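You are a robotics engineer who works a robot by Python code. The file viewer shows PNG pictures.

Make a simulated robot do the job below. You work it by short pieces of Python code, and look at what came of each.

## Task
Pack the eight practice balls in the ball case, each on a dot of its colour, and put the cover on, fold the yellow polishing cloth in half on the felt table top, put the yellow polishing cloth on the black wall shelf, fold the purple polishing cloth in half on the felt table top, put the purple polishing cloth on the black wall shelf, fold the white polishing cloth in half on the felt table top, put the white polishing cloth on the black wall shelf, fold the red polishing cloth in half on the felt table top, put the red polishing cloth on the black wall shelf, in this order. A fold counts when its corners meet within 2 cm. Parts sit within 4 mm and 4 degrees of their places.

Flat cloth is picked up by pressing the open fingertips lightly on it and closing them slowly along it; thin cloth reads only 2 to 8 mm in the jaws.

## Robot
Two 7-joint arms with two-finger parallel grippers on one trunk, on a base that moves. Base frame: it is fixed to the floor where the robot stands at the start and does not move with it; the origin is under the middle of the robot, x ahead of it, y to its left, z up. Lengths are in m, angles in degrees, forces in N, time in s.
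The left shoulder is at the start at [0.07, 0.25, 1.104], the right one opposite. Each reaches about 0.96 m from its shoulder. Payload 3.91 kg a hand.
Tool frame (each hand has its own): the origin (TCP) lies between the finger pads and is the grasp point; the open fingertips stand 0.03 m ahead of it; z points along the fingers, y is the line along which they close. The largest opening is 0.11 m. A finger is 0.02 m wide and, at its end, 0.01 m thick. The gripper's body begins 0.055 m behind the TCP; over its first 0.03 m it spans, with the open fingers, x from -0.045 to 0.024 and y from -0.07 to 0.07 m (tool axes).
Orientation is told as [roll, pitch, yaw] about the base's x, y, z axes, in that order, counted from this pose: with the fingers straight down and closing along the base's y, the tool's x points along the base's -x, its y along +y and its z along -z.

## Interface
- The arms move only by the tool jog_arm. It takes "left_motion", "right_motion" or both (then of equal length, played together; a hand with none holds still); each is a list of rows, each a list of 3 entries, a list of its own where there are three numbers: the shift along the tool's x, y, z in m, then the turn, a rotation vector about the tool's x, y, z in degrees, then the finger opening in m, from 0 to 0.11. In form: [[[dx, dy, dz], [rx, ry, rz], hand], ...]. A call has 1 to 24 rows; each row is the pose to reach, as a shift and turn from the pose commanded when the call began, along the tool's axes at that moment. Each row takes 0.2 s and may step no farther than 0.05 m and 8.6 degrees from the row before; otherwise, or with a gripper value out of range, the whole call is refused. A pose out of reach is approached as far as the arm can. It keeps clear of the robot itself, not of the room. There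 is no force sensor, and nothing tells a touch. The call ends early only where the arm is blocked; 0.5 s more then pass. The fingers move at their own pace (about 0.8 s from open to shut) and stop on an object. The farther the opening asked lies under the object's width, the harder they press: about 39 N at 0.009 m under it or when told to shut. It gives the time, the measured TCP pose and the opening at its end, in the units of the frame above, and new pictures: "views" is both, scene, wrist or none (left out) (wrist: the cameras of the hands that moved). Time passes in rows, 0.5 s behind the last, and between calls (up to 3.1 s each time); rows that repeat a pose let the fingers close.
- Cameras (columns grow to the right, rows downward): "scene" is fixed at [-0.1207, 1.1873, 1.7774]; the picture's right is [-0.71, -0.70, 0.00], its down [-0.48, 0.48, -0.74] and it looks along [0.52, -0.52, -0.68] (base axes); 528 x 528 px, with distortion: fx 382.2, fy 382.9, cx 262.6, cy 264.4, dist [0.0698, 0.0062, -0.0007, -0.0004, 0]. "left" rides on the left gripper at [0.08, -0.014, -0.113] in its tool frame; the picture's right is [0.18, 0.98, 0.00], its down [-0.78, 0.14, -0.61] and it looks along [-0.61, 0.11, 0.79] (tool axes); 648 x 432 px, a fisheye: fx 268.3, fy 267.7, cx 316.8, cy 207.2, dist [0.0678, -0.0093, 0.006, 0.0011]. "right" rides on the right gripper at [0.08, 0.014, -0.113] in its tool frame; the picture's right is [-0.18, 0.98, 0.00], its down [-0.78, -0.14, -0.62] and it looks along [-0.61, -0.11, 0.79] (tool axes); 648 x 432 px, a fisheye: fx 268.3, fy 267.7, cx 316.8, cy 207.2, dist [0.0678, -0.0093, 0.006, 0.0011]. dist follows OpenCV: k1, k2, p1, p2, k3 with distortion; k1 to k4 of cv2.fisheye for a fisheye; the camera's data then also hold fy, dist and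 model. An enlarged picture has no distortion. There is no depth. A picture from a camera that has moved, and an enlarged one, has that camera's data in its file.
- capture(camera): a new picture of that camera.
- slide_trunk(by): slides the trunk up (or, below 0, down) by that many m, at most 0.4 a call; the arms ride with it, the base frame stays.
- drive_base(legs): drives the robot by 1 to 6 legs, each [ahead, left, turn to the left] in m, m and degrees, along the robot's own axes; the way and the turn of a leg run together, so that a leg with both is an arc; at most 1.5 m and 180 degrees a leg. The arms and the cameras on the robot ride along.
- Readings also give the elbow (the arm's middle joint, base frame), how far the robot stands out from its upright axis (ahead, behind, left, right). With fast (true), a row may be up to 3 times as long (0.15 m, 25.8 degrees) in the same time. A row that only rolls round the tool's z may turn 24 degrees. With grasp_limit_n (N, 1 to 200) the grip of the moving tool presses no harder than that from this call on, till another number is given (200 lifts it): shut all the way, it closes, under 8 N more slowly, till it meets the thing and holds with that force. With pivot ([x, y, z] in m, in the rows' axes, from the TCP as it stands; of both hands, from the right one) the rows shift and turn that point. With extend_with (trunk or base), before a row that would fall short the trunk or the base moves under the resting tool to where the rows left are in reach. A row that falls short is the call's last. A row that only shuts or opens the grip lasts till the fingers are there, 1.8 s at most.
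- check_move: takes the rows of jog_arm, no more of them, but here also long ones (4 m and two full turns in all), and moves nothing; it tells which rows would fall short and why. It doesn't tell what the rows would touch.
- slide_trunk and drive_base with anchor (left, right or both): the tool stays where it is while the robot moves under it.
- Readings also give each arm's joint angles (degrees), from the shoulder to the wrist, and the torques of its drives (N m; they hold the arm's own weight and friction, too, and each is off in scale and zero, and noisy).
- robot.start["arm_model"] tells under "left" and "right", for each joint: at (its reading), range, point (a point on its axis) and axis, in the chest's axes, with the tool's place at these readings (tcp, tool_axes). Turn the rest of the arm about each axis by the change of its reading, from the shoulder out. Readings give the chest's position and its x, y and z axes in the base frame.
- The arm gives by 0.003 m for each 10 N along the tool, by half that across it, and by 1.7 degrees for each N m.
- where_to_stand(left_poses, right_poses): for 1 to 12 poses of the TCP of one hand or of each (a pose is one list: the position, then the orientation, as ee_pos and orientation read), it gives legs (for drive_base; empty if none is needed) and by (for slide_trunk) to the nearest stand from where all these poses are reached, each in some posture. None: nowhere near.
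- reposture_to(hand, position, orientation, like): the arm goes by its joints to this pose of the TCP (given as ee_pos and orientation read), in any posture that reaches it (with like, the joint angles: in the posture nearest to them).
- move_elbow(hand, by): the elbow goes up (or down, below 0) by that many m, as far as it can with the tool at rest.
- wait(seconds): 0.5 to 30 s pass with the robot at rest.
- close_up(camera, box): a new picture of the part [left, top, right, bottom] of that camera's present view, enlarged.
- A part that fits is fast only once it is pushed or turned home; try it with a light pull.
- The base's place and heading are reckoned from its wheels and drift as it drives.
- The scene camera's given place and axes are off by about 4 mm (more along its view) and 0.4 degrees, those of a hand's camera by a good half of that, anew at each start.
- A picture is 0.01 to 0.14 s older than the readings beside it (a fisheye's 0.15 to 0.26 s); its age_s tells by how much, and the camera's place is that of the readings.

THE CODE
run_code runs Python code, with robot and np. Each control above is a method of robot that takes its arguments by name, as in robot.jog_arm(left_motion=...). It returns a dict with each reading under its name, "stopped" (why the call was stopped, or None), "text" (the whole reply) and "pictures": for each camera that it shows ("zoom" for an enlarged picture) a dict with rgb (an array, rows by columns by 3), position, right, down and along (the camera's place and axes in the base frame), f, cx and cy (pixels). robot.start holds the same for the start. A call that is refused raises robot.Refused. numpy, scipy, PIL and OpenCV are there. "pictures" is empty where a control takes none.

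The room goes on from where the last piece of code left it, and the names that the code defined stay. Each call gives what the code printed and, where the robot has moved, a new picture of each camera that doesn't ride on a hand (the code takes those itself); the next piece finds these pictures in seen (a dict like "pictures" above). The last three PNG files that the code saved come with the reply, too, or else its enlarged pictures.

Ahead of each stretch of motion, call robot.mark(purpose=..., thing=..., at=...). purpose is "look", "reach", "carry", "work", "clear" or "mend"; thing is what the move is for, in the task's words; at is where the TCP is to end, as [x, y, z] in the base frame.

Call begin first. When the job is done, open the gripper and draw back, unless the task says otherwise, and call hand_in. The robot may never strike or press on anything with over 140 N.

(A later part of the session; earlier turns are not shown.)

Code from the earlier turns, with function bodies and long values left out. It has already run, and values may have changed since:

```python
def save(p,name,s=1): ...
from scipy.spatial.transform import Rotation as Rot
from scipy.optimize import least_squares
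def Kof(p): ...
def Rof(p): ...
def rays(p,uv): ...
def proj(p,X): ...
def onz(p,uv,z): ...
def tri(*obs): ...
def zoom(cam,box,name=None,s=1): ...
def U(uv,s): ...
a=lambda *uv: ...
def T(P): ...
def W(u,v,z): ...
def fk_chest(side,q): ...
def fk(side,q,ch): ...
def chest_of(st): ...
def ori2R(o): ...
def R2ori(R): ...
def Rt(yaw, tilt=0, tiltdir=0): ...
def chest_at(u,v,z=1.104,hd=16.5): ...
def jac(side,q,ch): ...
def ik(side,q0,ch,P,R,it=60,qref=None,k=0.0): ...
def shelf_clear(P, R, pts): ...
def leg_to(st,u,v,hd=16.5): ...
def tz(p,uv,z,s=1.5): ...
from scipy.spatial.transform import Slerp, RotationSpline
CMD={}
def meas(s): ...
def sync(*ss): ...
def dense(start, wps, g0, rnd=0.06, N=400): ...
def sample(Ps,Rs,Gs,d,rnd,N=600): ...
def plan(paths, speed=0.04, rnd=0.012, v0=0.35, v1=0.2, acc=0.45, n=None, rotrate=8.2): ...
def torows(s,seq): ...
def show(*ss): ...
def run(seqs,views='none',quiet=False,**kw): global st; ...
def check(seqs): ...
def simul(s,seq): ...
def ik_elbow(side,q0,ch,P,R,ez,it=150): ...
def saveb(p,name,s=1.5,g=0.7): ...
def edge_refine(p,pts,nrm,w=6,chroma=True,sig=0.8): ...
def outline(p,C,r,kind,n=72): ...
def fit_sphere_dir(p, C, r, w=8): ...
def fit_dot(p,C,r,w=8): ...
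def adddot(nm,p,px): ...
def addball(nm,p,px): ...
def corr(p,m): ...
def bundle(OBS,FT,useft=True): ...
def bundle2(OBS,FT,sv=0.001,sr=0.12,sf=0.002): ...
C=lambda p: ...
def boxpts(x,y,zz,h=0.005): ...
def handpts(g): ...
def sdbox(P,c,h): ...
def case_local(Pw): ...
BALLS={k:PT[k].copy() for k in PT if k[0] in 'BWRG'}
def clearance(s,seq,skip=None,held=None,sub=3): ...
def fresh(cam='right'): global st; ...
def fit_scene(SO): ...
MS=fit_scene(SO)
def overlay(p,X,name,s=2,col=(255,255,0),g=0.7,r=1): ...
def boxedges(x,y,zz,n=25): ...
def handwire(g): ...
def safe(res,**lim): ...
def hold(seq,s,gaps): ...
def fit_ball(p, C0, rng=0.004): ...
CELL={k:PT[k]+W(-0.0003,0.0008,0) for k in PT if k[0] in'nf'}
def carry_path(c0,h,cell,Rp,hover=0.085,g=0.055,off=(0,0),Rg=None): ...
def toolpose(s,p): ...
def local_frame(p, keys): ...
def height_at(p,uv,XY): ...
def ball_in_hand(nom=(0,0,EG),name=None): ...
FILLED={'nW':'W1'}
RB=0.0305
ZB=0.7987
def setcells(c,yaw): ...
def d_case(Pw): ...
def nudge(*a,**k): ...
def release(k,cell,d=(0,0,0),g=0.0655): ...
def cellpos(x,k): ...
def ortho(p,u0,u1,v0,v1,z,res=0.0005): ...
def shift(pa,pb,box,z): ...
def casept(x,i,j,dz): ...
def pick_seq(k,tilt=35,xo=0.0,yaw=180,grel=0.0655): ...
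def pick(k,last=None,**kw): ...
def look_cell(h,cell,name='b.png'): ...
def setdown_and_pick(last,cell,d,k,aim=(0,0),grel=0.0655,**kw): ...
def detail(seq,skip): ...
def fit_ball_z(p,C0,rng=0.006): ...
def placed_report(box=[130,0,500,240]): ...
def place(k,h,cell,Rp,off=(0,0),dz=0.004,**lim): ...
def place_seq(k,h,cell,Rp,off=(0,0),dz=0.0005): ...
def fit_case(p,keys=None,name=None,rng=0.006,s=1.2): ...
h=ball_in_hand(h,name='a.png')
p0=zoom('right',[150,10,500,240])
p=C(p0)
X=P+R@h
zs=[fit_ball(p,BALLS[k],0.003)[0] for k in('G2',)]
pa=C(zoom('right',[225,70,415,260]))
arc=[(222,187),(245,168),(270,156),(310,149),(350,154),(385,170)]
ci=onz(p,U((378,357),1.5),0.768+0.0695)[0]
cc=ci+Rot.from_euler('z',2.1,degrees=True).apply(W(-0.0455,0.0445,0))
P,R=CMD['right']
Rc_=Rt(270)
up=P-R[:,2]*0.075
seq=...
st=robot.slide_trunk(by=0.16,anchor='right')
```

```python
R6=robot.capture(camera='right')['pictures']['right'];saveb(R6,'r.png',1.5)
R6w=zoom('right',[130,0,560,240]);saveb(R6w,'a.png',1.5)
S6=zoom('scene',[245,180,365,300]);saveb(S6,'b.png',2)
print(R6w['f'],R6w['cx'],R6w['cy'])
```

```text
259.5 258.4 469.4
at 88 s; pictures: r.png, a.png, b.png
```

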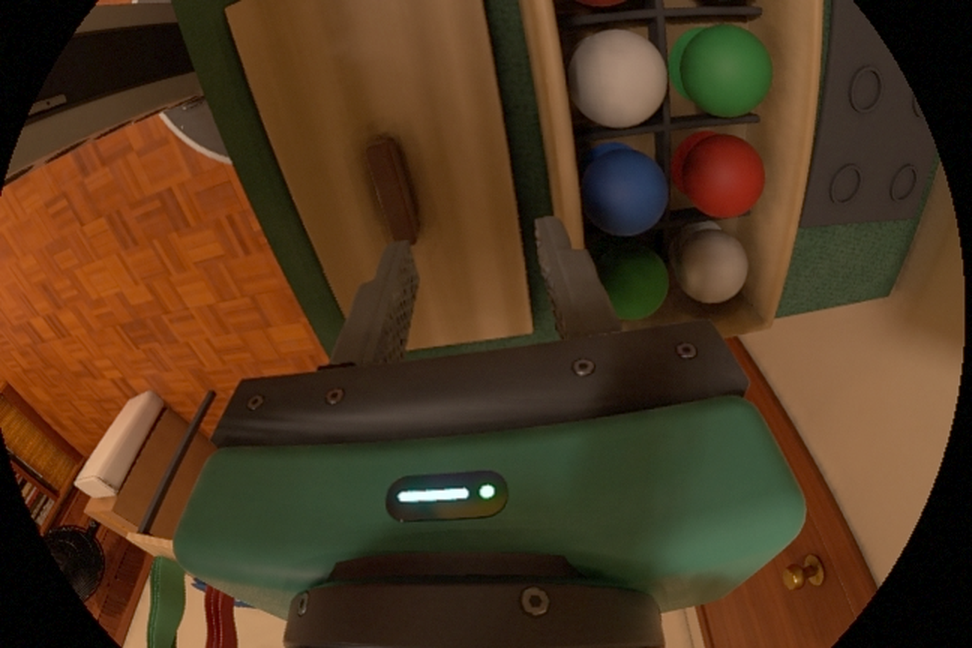

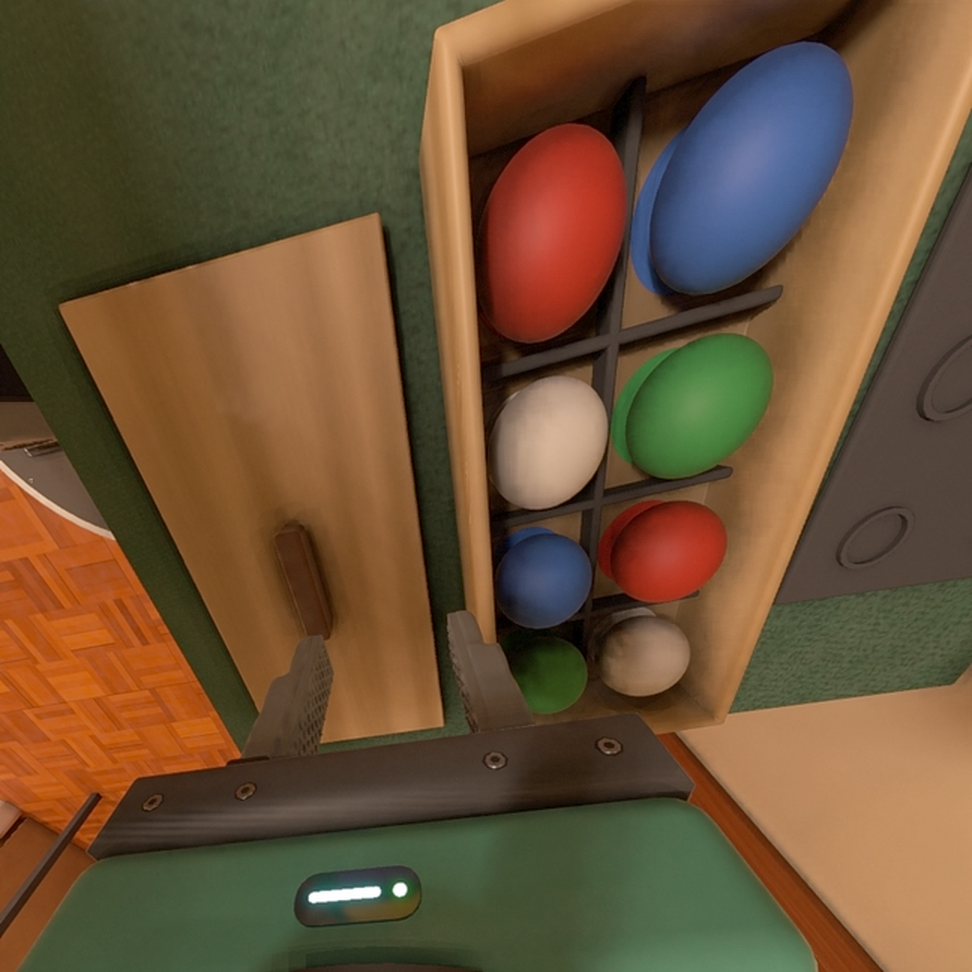

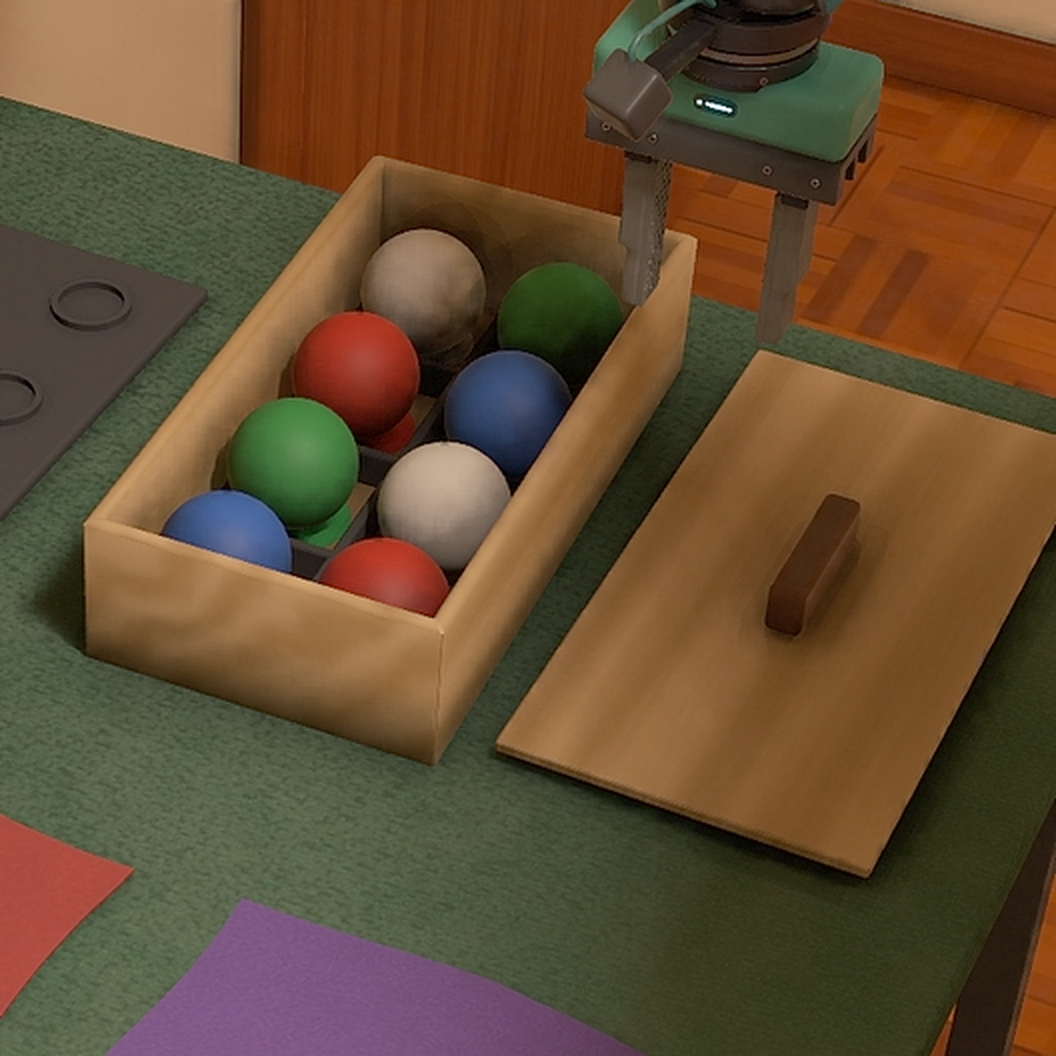

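```python
q6=C(R6w)
B6={}
for k,b in FILLED.items():
    X,e=fit_ball(q6,BALLS[b],0.003);B6[k]=X;print(k,T(X)[0],round(e,2))
x6=fit_case(q6,keys=['fB','fG','fR','nB','fW']);print(x6)
zb=np.median([X[2] for X in B6.values()]);print(zb)
for k in B6:
    X,e=fit_ball_z(q6,np.r_[B6[k][:2],zb],0.003);B6[k]=X;print(k,(T(X-cellpos(x6,k))[0]*1000).round(1),round(e,2))
R6a=zoom('right',[150,0,370,120]);saveb(R6a,'a.png',1.5)
R6b=zoom('right',[330,0,560,110]);saveb(R6b,'b.png',1.5)
R6c=zoom('right',[225,80,375,240]);saveb(R6c,'c.png',1.5)
```

```text
fR [ 0.7508 -0.0292  0.7997] 0.71
fG [0.7482 0.0457 0.7985] 0.71
nB [ 0.6724 -0.0331  0.8021] 0.82
nW [0.6702 0.0444 0.8002] 0.85
nG [ 0.6797 -0.1101  0.8014] 0.5
fB [0.7445 0.1218 0.7999] 0.79
nR [0.6668 0.1191 0.8007] 0.81
fW [ 0.7645 -0.1223  0.784 ] 0.76
[0.7107 0.006  2.1061 0.7683]
0.8000750661798127
fR [ 0.   2.1 31.7] 0.71
fG [-0.5 -0.1 31.7] 0.7
nB [-0.8  0.2 31.7] 0.81
nW [-0.6  1.4 31.7] 0.85
nG [ 4.  -0.2 31.7] 0.5
fB [-0.6 -1.  31.7] 0.79
nR [-1.1 -0.7 31.7] 0.81
fW [ 2.7 -3.3 31.7] 0.59
at 88 s; pictures: a.png, b.png, c.png
```

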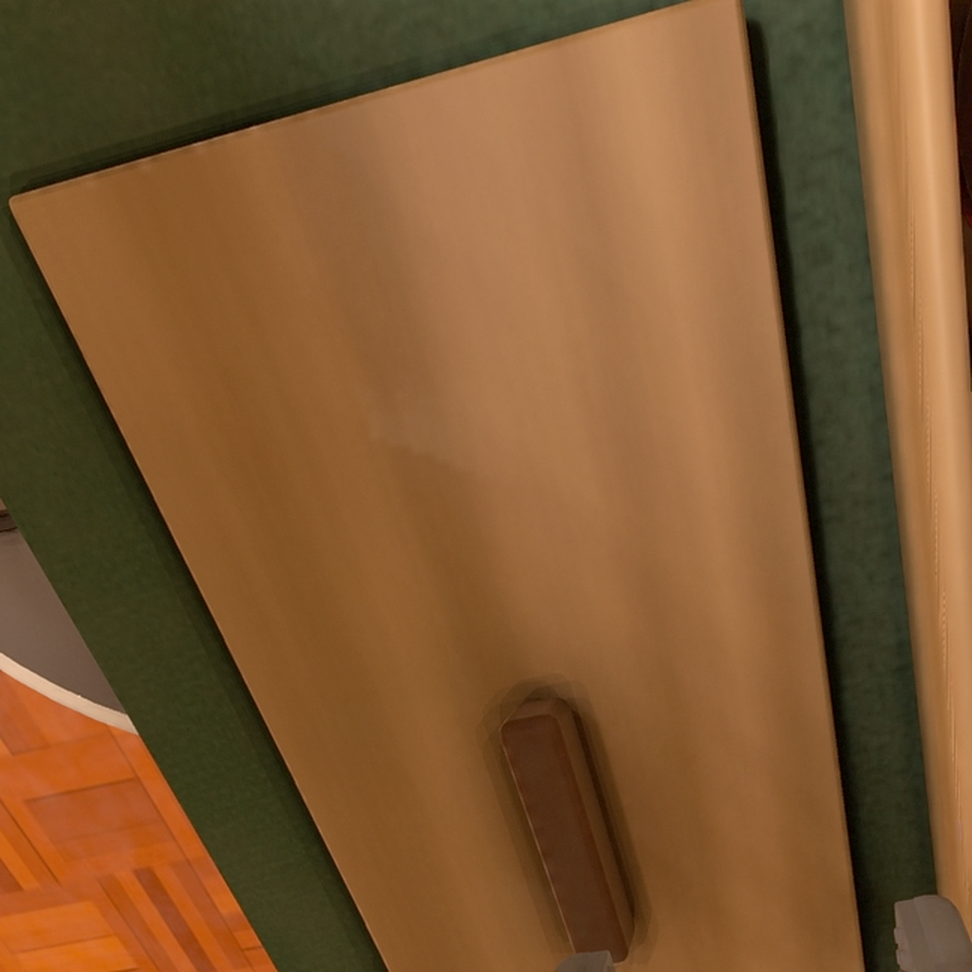

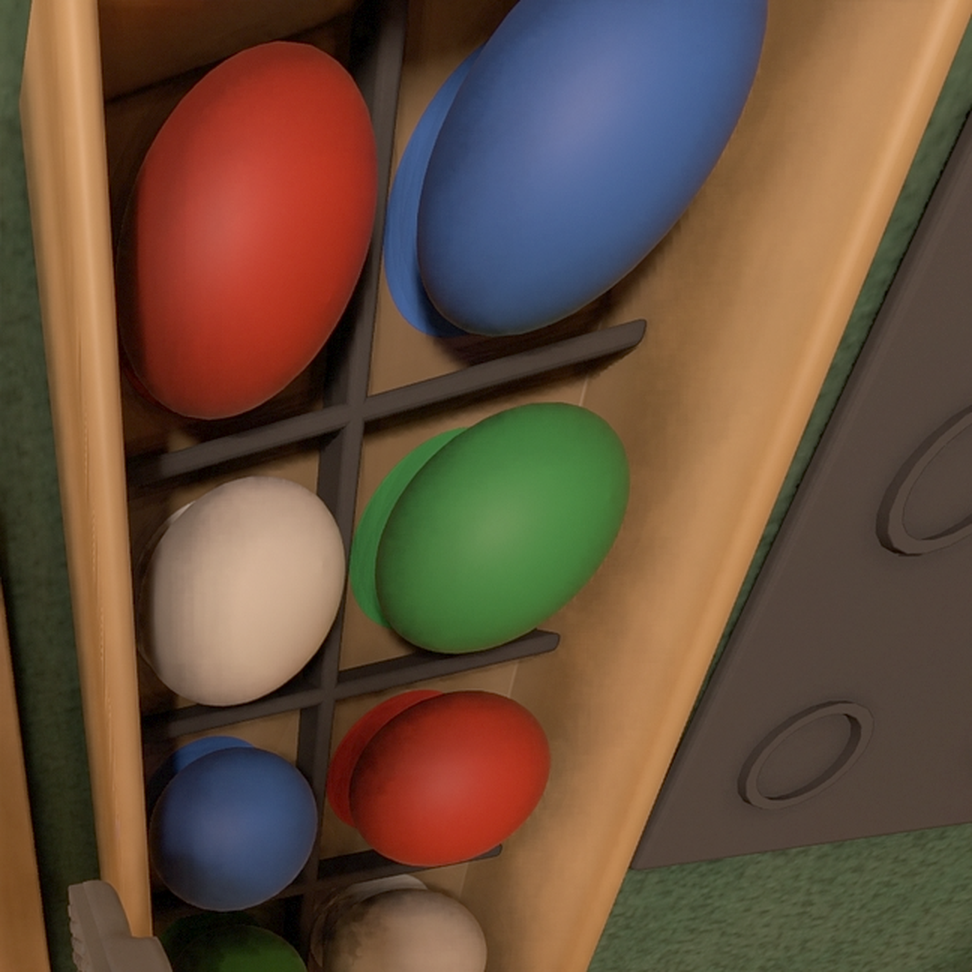

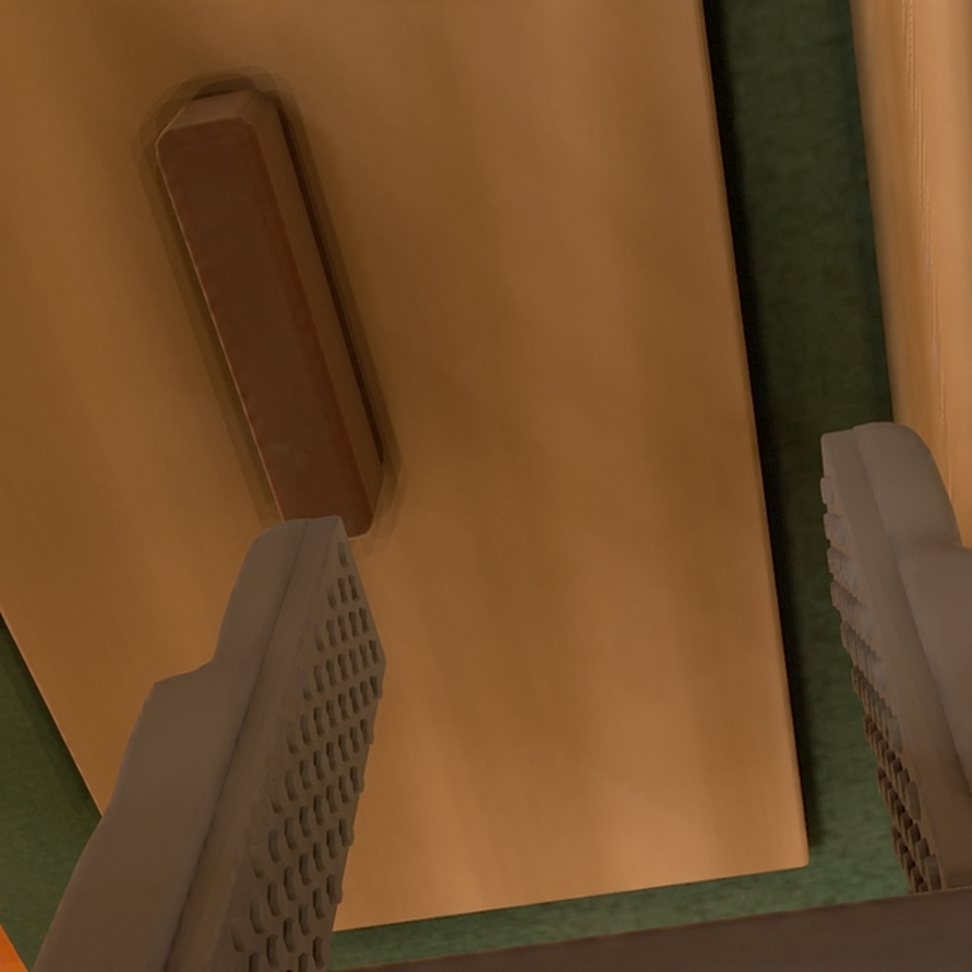

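```python
R6d=zoom('right',[385,125,525,240]);qd=C(R6d)
pts=[qd['position']+rays(qd,outline(qd,cellpos(x6,k)+[0,0,0.0313],RB,'ball',40)[0])*0.2 for k in('nG','fW','nB','fR')]
overlay(qd,np.concatenate(pts),'a.png',1.5,g=0.55)
for k in('nG','fW'):
    X,e=fit_ball_z(qd,cellpos(x6,k)+[0,0,0.0313],0.003);B6[k]=X;print(k,(T(X-cellpos(x6,k))[0]*1000).round(1),round(e,2))
SO=[]
for k,px in {'fW':(423,291),'fR':(356,374),'fG':(293,462),'nB':(507,414),'nW':(444,507),'nG':(560,324)}.items():
    X,e=fit_ball(S6,onz(S6,U(px,2),0.803)[0],0.001);uv=proj(S6,X)[0];print(k,(uv+.5)*2-.5,round(e,2));SO.append((S6,uv,B6[k]))
P,R=toolpose('right',R6)
MS6=fit_scene([SO[i] for i in(1,2,3,4)])
for i,k in((0,'fW'),(5,'nG')): print(k,(T(onz(corr(S6,MS6),SO[i][1],zb)[0]-cellpos(x6,k))*1000).round(1))
```

```text
nG [ 4.2 -1.1 31.3] 0.46
fW [-1.9  0.9 31.3] 0.66
fW [424.5877 280.6452] 0.7
fR [356.502  374.3933] 0.63
fG [297.8208 456.6426] 0.71
nB [507.0722 404.1769] 0.75
nW [444.1948 497.7314] 0.75
nG [557.5038 321.2291] 0.56
[  0.3242  12.1417 -16.4218] [-0.0136  0.0806 -0.7611] [-0.1 -2.5 -1.2 -0.4  0.3  1.7  1.   1.2  0.   1.  -1.4 -0.   0.2 -1.5]
fW [[-1.7 -4.1 31.7]]
nG [[ 2.3  1.  31.7]]
at 88 s; pictures: a.png
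```

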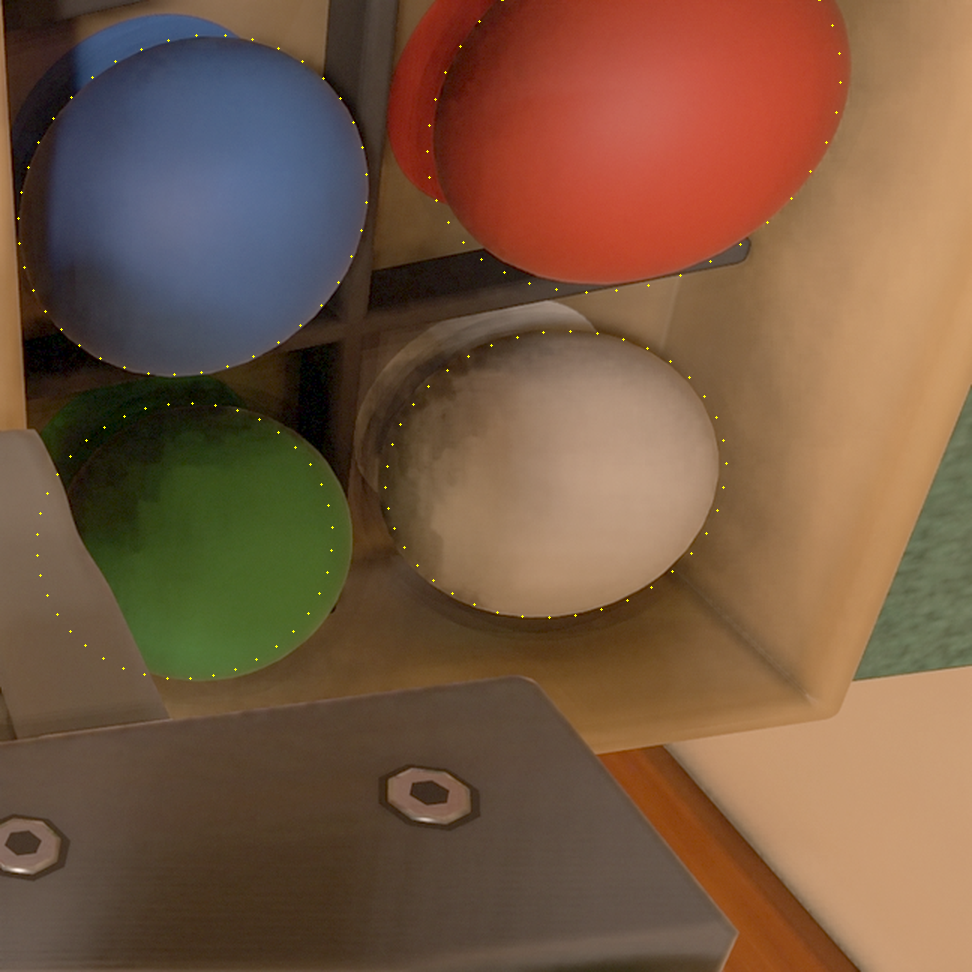

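```python
x7=fit_case(qd,keys=['nB','fW','nG','fR']);print(x7,x6)
def ball_from_px(p,px,s,zc):
    d=rays(p,U(px,s))
    def f(c):
        D=np.r_[c,zc]-p['position'];n=np.linalg.norm(D);return (np.arccos(d@D/n)-np.arcsin(RB/n))*n*1000
    r=least_squares(f,onz(p,U(np.mean(px,0),s),zc)[0][:2],x_scale=0.001);return np.r_[r.x,zc],r.fun.round(2)
Xg,e=ball_from_px(qd,[(352,535),(330,614),(280,661),(200,681),(330,461),(280,420),(215,404),(140,418),(90,465)],1.5,x7[3]+0.0303)
print(e,(T(Xg-cellpos(x7,'nG'))*1000).round(1))
for k in('nB','fW','fR'):
    X,e=fit_ball_z(qd,cellpos(x7,k)+[0,0,0.0303],0.003);print(k,(T(X-cellpos(x7,k))[0]*1000).round(1),round(e,2))
an=np.arange(40)/40*6.283
overlay(qd,np.concatenate([cellpos(x7,k)+0.0275*np.c_[np.cos(an),np.sin(an),0*an] for k in('nB','fW','nG','fR')]+[qd['position']+rays(qd,outline(qd,Xg,RB,'ball',40)[0])*0.2]),'a.png',1.5,g=0.5)
```

```text
[0.7106 0.0059 2.0443 0.7687] [0.7107 0.006  2.1061 0.7683]
[-0.52 -0.1   0.27  0.33  0.19  0.12  0.11  0.61 -0.63] [[ 5.2 -1.6 30.3]]
nB [ 0.4 -0.5 30.3] 0.75
fW [-1.2  0.5 30.3] 0.65
fR [ 1.3  1.2 30.3] 0.45
at 88 s; pictures: a.png
```

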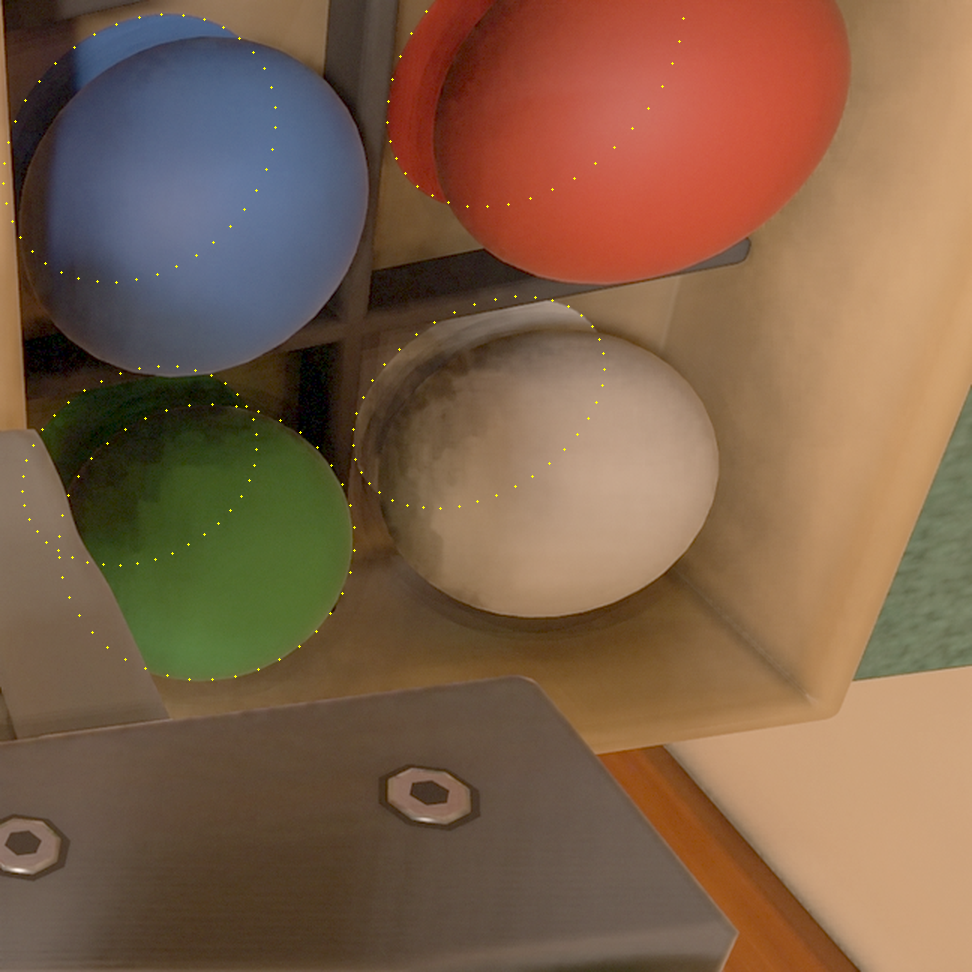

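```python
sync_ok=True
Bg=np.r_[Xg[:2],ZB]+W(0.0012,0.0012,0)   # this picture's frame lies about 1.2 mm low in u and v
BALLS['G2']=Bg
Rc_=Rt(270);Pa=Bg+W(0.0024,-0.0007,0.0605+0.005)
seq=plan({'right':[(Pa+[0,0,0.035]+W(-0.004,0.004,0),Rc_,0.004),(Pa,Rc_,0.0)]},rnd=0.01,v1=0.1)
safe(clearance('right',seq['right']))
robot.mark(purpose='mend',thing='green practice ball',at=(Pa-[0,0,0.006]).tolist())
run(hold(seq,'right',[0.0]))
p0=zoom('right',[190,20,450,240]);p=C(p0);P,R=toolpose('right',p0)
X,e=fit_ball(p,Bg,0.004);print('ball in tool',(R.T@(X-P)*1000).round(1),e,T(X))
x=fit_case(p,keys=['nG','nB','fW']);print(x,(T(X-cellpos(x,'nG'))*1000).round(1))
overlay(p,np.concatenate([cellpos(x,k)+0.0275*np.c_[np.cos(an),np.sin(an),0*an] for k in('nB','fW','nG')]+[p['position']+rays(p,outline(p,X,RB,'ball',40)[0])*0.2]),'a.png',1.5,g=0.5)
```

```text
{'case': 25.1, 'balls': 5.0, 'table': 66.2, 'ballcase': 9000.0, 'ballball': 9000.0, 'shelf': 74.0} ik 0.0 rows 7
right t 89.8 uvz [ 0.6844 -0.1118  0.8646] err mm [-0.7  0.2  0.4] deg 0.32 gap 0.0001 q [66.0, 59.7, -91.5, 106.2, -108.4, 72.4, -40.4] elbow [ 0.443 -0.369  1.173] chest z 1.2633
ball in tool [ 0.  -2.7 65.4] 0.7023288138001118 [[ 0.6828 -0.1123  0.7995]]
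[0.7125 0.0056 2.0833 0.7683] [[ 4.6 -1.1 31.2]]
at 90 s; pictures: scene, a.png
```

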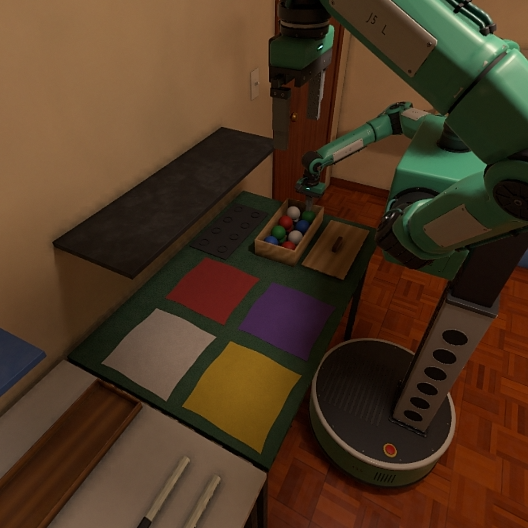

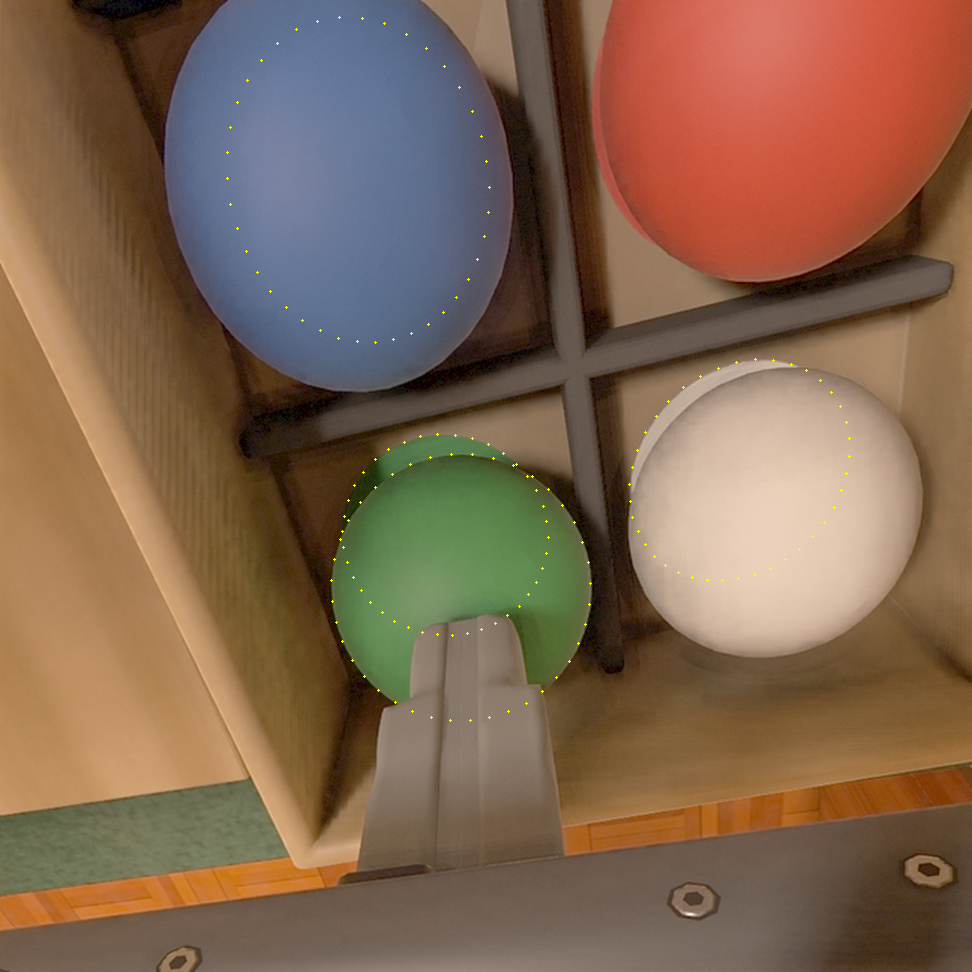

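```python
R7=p0;R7w=zoom('right',[130,0,560,240])
P,R=CMD['right'];P1_=P-[0,0,0.0064];dd=W(-0.0086,0.0022,0)
run({'right':[(P-[0,0,0.0045],R,0),(P1_,R,0),(P1_,R,0),(P1_+dd*0.35,R,0),(P1_+dd*0.75,R,0),(P1_+dd,R,0),(P1_+dd,R,0)]})
p0=zoom('right',[190,20,450,240]);p=C(p0);P,R=toolpose('right',p0)
X,e=fit_ball(p,Bg+dd/2,0.004);print('ball in tool',(R.T@(X-P)*1000).round(1),e,T(X))
x=fit_case(p,keys=['nG','nB','fW']);print(x,(T(X-cellpos(x,'nG'))*1000).round(1))
overlay(p,np.concatenate([cellpos(x,k)+0.0275*np.c_[np.cos(an),np.sin(an),0*an] for k in('nB','fW','nG')]+[p['position']+rays(p,outline(p,X,RB,'ball',40)[0])*0.2]),'a.png',1.5,g=0.5)
print(st['right_joint torques'])
```

```text
right t 91.5 uvz [ 0.6767 -0.1101  0.8599] err mm [ 0.2 -0.3  2.1] deg 0.14 gap 0.0001 q [65.7, 59.9, -92.4, 107.1, -109.3, 71.5, -39.2] elbow [ 0.441 -0.37   1.174] chest z 1.2647
ball in tool [-1.3 -0.4 61. ] 0.6684885620351826 [[ 0.6768 -0.1099  0.7986]]
[0.7103 0.0069 2.1097 0.7679] [[ 0.7 -0.  30.7]]
[15.31, 5.96, 5.74, 3.04, -0.07, -0.02, -0.01]
at 91 s; pictures: scene, a.png
```

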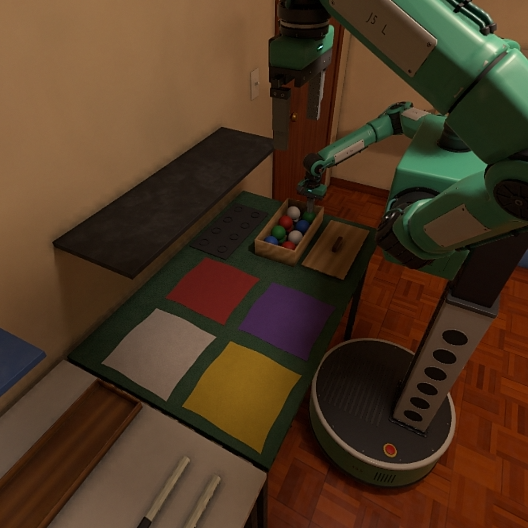

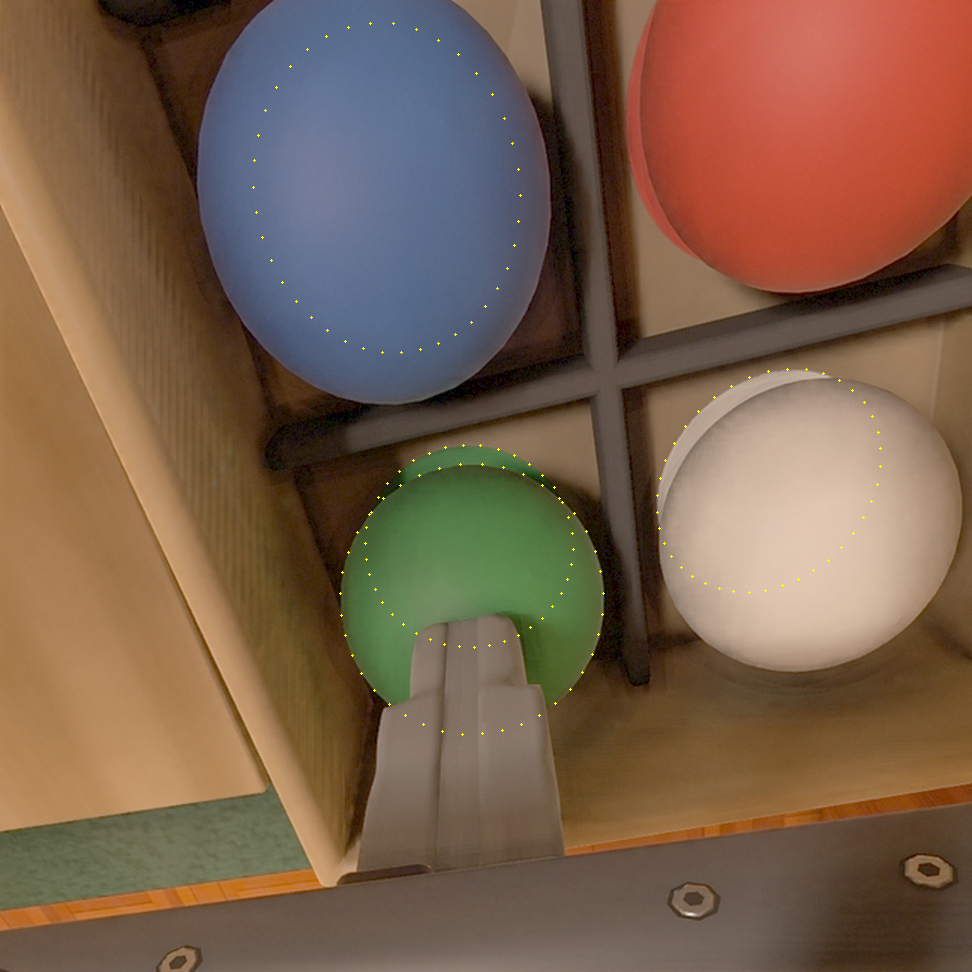

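```python
def line_pts(p,A,B,n=40,w=7):
    X=A+(B-A)*np.linspace(0.03,0.97,n)[:,None];X=X[(X-p['position'])@p['along']>0.02]
    if len(X)<2: return np.zeros((0,2))
    uv=proj(p,X);tg=uv[-1]-uv[0];nr=np.tile([tg[1],-tg[0]]/np.linalg.norm(tg),(len(uv),1))
    ok=(uv>w+1).all(1)&(uv<p['rgb'].shape[0]-w-1).all(1)
    if ok.sum()<2: return np.zeros((0,2))
    e,g=edge_refine(p,uv[ok],nr[ok],w);return e[g>0.8]
def rect_corners(x,hx,hy):
    return [casept(x,i*hx,j*hy,0) for i,j in((-1,-1),(1,-1),(1,1),(-1,1))]
def fit_rect(pics,x0,hx,hy,free_dims=False,edges=(0,1,2,3),name=None,ws=(12,5,3)):
    x=np.r_[x0,hx,hy]
    for w in ws:
        cs=rect_corners(x,x[4],x[5]);E=[(p,i,line_pts(p,cs[i],cs[(i+1)%4],w=w)) for p in pics for i in edges];E=[e for e in E if len(e[2])>2]
        def f(y):
            y=y.copy()
            if free_dims:y[3]=x0[3]
            else:y[4:]=hx,hy
            cs=rect_corners(y,y[4],y[5]);r=[]
            for p,i,e in E:
                X=onz(p,e,y[3]);t=cs[(i+1)%4]-cs[i];t/=np.linalg.norm(t);r.append(((X-cs[i])@np.array([t[1],-t[0],0]))*1000)
            return np.concatenate(r)
        s=least_squares(f,x,loss='cauchy',f_scale=0.2,x_scale=[.001,.001,.3,.001,.001,.001]);x=s.x
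        if free_dims:x[3]=x0[3]
        else:x[4:]=hx,hy
    k=0;out=[]
    for p,i,e in E: out.append((i,len(e),round(float(np.median(s.fun[k:k+len(e)])),2)));k+=len(e)
    print(x,out);return x
for zc in(0.771,0.774): xc=fit_rect([C(R6a),C(R6c)],np.array([0.5145,-0.008,-0.2,zc]),0.084,0.161,True)
xc=fit_rect([C(R6a),C(R6c)],np.array([0.5145,-0.008,-0.2,0.773]),0.084,0.161)
for zr in(0.8365,0.839):
    A=onz(C(R6w),U([(440,27),(726,722)],1.5),zr);Bq=onz(C(R6d),U([(838,716)],1.5),zr)
    for X in list(A)+list(Bq):
        dq=T(X)[0][:2]-x6[:2];a_=np.radians(2.08);print(zr,np.array([dq[0]*np.cos(a_)+dq[1]*np.sin(a_),-dq[0]*np.sin(a_)+dq[1]*np.cos(a_)]))
print('handle',tz(C(R6c),[(155,133),(252,117),(374,533)],xc[3]+0.022))
```

```text
[ 0.5134 -0.0116 -0.1039  0.771   0.0852  0.1643] [(1, 29, -0.06), (2, 25, 0.0), (3, 25, -0.0), (0, 32, 0.0), (1, 25, 0.06), (3, 7, 0.05)]
[ 0.5142 -0.0107 -0.1037  0.774   0.0843  0.1625] [(1, 29, -0.06), (2, 25, 0.0), (3, 25, 0.0), (0, 32, -0.0), (1, 25, 0.06), (3, 7, 0.05)]
[ 0.5145 -0.011  -0.115   0.7753  0.084   0.161 ] [(1, 29, -0.12), (2, 15, 0.05), (3, 25, -0.07), (0, 32, 0.03), (1, 25, 0.02), (3, 7, -0.04)]
0.8365 [-0.0832  0.1626]
0.8365 [ 0.0874 -0.1622]
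0.8365 [ 0.0863 -0.1636]
0.839 [-0.0836  0.1617]
0.839 [ 0.0851 -0.1595]
0.839 [ 0.084  -0.1609]
handle [[ 0.5065  0.027   0.7973]
 [ 0.523   0.0265  0.7973]
 [ 0.522  -0.0511  0.7973]]
at 91 s; pictures: none, as the robot has not moved
```

```python
setcells((0.712,0.007),2.08);BALLS['G2']=np.r_[CELL['nG'][:2],ZB]
P,R=CMD['right'];Rc_=Rt(269.9);G=W(0.5155,-0.0105,0.8085)
seq=plan({'right':[(P+[0,0,0.022],R,0.0),(W(0.60,-0.06,0.895),Rc_,0.035),(G+W(0.003,-0.002,0.05),Rc_,0.045),(G,Rc_,0.045)]},rnd=0.008,v0=0.15,v1=0.1)
safe(clearance('right',seq['right']),balls=-0.003)
robot.mark(purpose='reach',thing='cover of the ball case',at=G.tolist())
run(hold(seq,'right',[0.045,0.005,0.005]))
R8=zoom('right',[60,0,600,260]);saveb(R8,'a.png',1.5)
S8=zoom('scene',[245,180,365,300]);saveb(S8,'b.png',2)
```

```text
{'case': 14.0, 'balls': 3.5, 'table': 10.5, 'ballcase': 9000.0, 'ballball': 9000.0, 'shelf': 83.0} ik 0.0 rows 9
right t 94.3 uvz [ 0.5143 -0.0121  0.8079] err mm [-1.2 -1.6 -0.6] deg 0.1 gap 0.0175 q [54.9, 55.8, -100.8, 126.9, -131.7, 72.5, -10.0] elbow [ 0.437 -0.351  1.125] chest z 1.2648
at 94 s; pictures: scene, a.png, b.png
```

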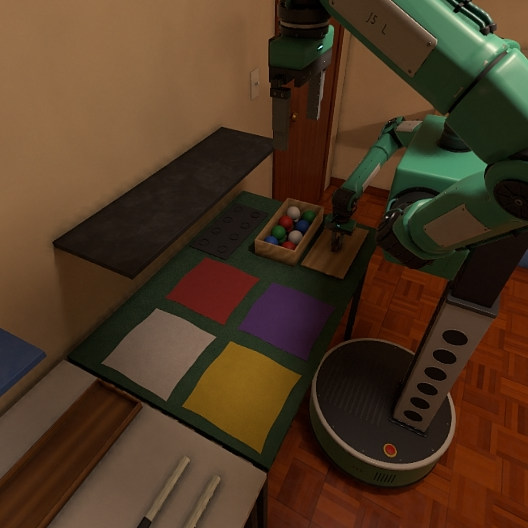

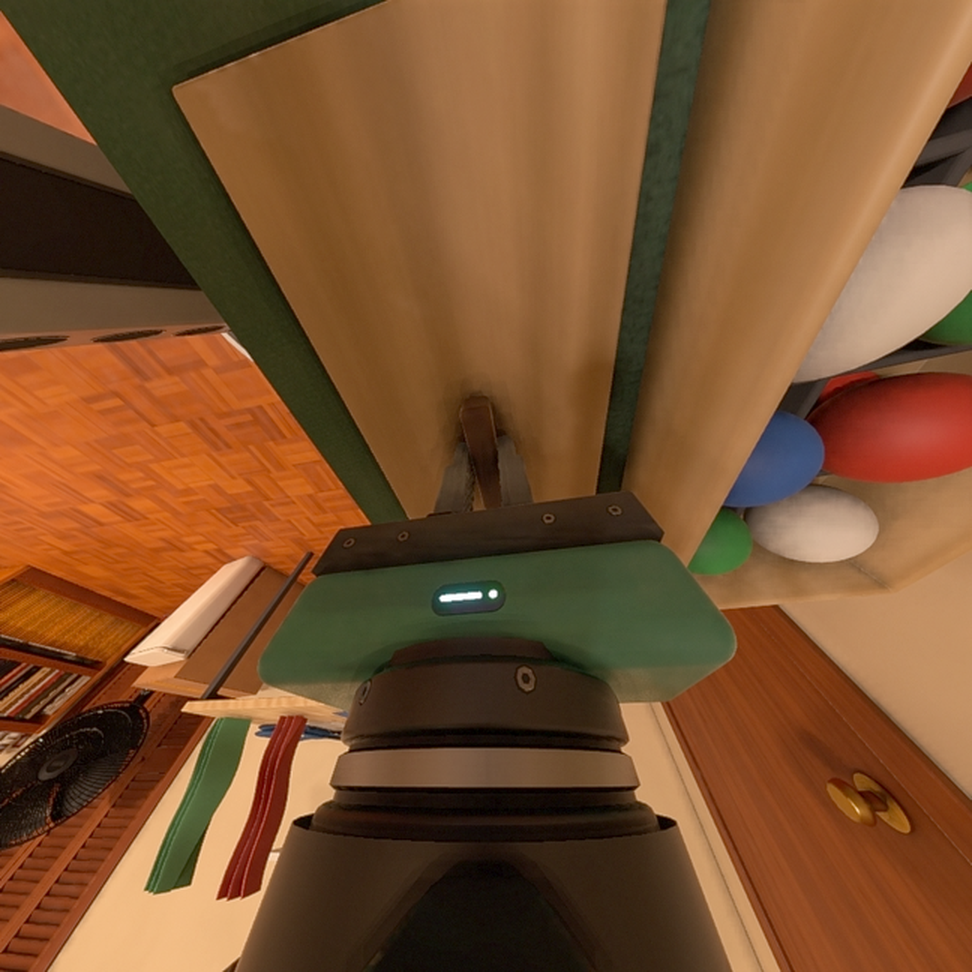

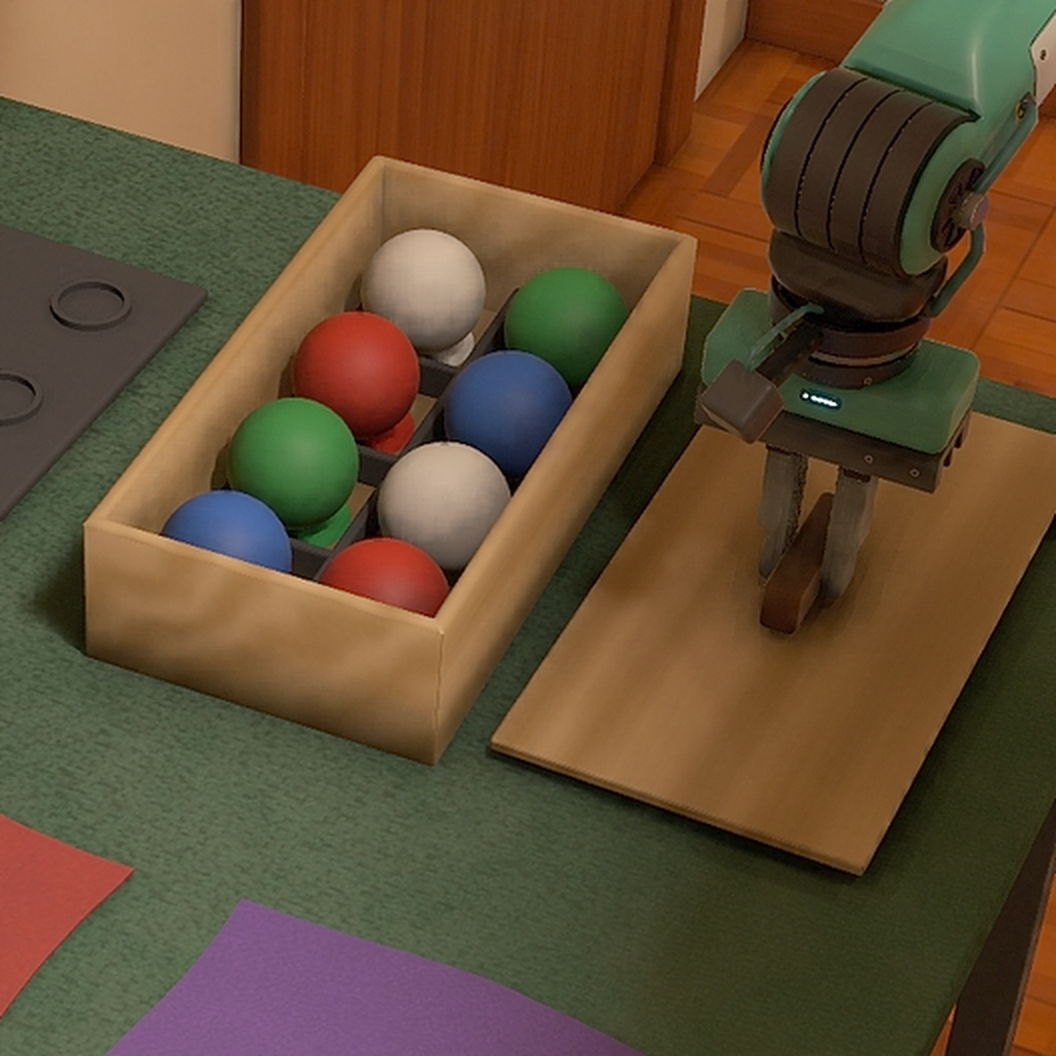

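```python
R8a=zoom('right',[130,0,480,150])
HX,HY=0.0841,0.1622
xc=fit_rect([C(R8),C(R8a)],np.array([0.517,-0.0105,-0.1,0.7745]),HX,HY,edges=(1,2,3))
P8,Rr8=toolpose('right',R8);print(T(P8),R2ori(Rr8),T(meas('right')[0]),T(CMD['right'][0]))
cov_in_tool=Rr8.T@(casept(xc,0,0,0)-P8);print(cov_in_tool*1000)
for k,b in FILLED.items():
    if k in('fW','fR'):
        X,e=fit_ball(C(R8),np.r_[CELL[k][:2],ZB],0.003);print(k,T(X),T(B6[k]),e)
# scene: cover and rim corners
qs=corr(S8,MS)
print('cover',tz(qs,[(491,743),(864,868)],0.7745,2))
print('rim',tz(qs,[(84,522),(442,630),(696,239),(377,155)],0.8385,2))
print('base',tz(qs,[(86,655),(434,765)],0.761,2))
```

```text
[ 0.5158 -0.0413 -0.0349  0.772   0.0841  0.1622] [(1, 21, -0.09), (3, 25, 0.03), (1, 19, 0.07), (3, 19, -0.03)]
[[ 0.5159 -0.0105  0.8073]] [  0.1756  -0.1929 -73.5287] [[ 0.5143 -0.0121  0.8079]] [[ 0.5155 -0.0105  0.8085]]
[-30.6525  -0.1824  35.4533]
fR [[ 0.7493 -0.0273  0.7979]] [[ 0.7506 -0.029   0.8001]] 0.4756353166285821
fW [[ 0.7656 -0.1175  0.7927]] [[ 0.7516 -0.1071  0.7996]] 0.6575268471368737
cover [[0.5982 0.1571 0.7745]
 [0.4285 0.155  0.7745]]
rim [[ 0.7904  0.1744  0.8385]
 [ 0.6209  0.1673  0.8385]
 [ 0.6316 -0.1554  0.8385]
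 [ 0.8008 -0.1503  0.8385]]
base [[0.7905 0.1752 0.761 ]
 [0.6198 0.1681 0.761 ]]
at 94 s; pictures: 162_zoom.png
```

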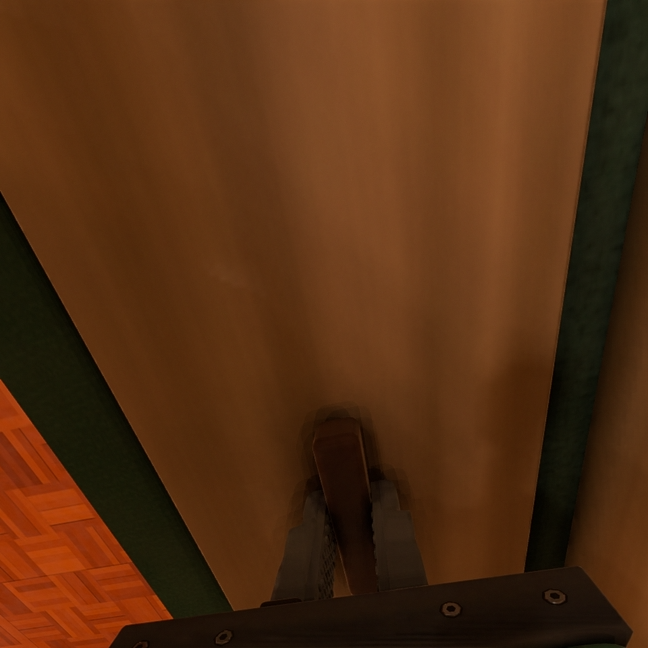

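```python
print(tz(C(R8),[(172,89)],0.772))
P,R=CMD['right'];Rh=Rot.from_euler('z',2.13,degrees=True).as_matrix()@R
Ph=P+W(0.197,0.0165,0.0845)
seq=plan({'right':[(P+W(-0.001,0,0.075),R,0.005),(P+W(0.012,0.001,0.104),R,0.005),(Ph+W(-0.01,-0.001,0.02),Rh,0.005),(Ph,Rh,0.005)]},speed=0.035,rnd=0.008,v0=0.2,v1=0.08,acc=0.3)
covpts=boxpts((-.163,.163),(-.085,.085),(0.034,0.0485),0.008)
print([round(d_case(covpts@Rr.T+Pp).min()*1000,1) for Pp,Rr,g in seq['right']]);clearance('right',seq['right'])
robot.mark(purpose='carry',thing='cover of the ball case',at=(Ph-[0,0,0.014]).tolist())
run(hold(seq,'right',[0.005,0.005]))
S9=zoom('scene',[245,175,345,275]);saveb(S9,'b.png',2)
R9=zoom('right',[60,0,600,260]);saveb(R9,'a.png',1.5)
```

```text
[[0.4329 0.149  0.772 ]]
[np.float64(21.0), np.float64(21.3), np.float64(21.5), np.float64(22.3), np.float64(25.1), np.float64(25.2), np.float64(25.3), np.float64(25.4), np.float64(25.4), np.float64(20.9), np.float64(10.8), np.float64(5.5)]
{'case': 43.8, 'balls': 43.9, 'table': 14.6, 'ballcase': 9000.0, 'ballball': 9000.0, 'shelf': 43.0} ik 0.0 rows 12
right t 97.4 uvz [0.7119 0.0067 0.8916] err mm [-0.6  0.7 -1.4] deg 0.34 gap 0.0175 q [69.0, 45.5, -90.3, 104.6, -108.7, 78.9, -30.7] elbow [ 0.518 -0.302  1.16 ] chest z 1.2637
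at 97 s; pictures: scene, b.png, a.png
```

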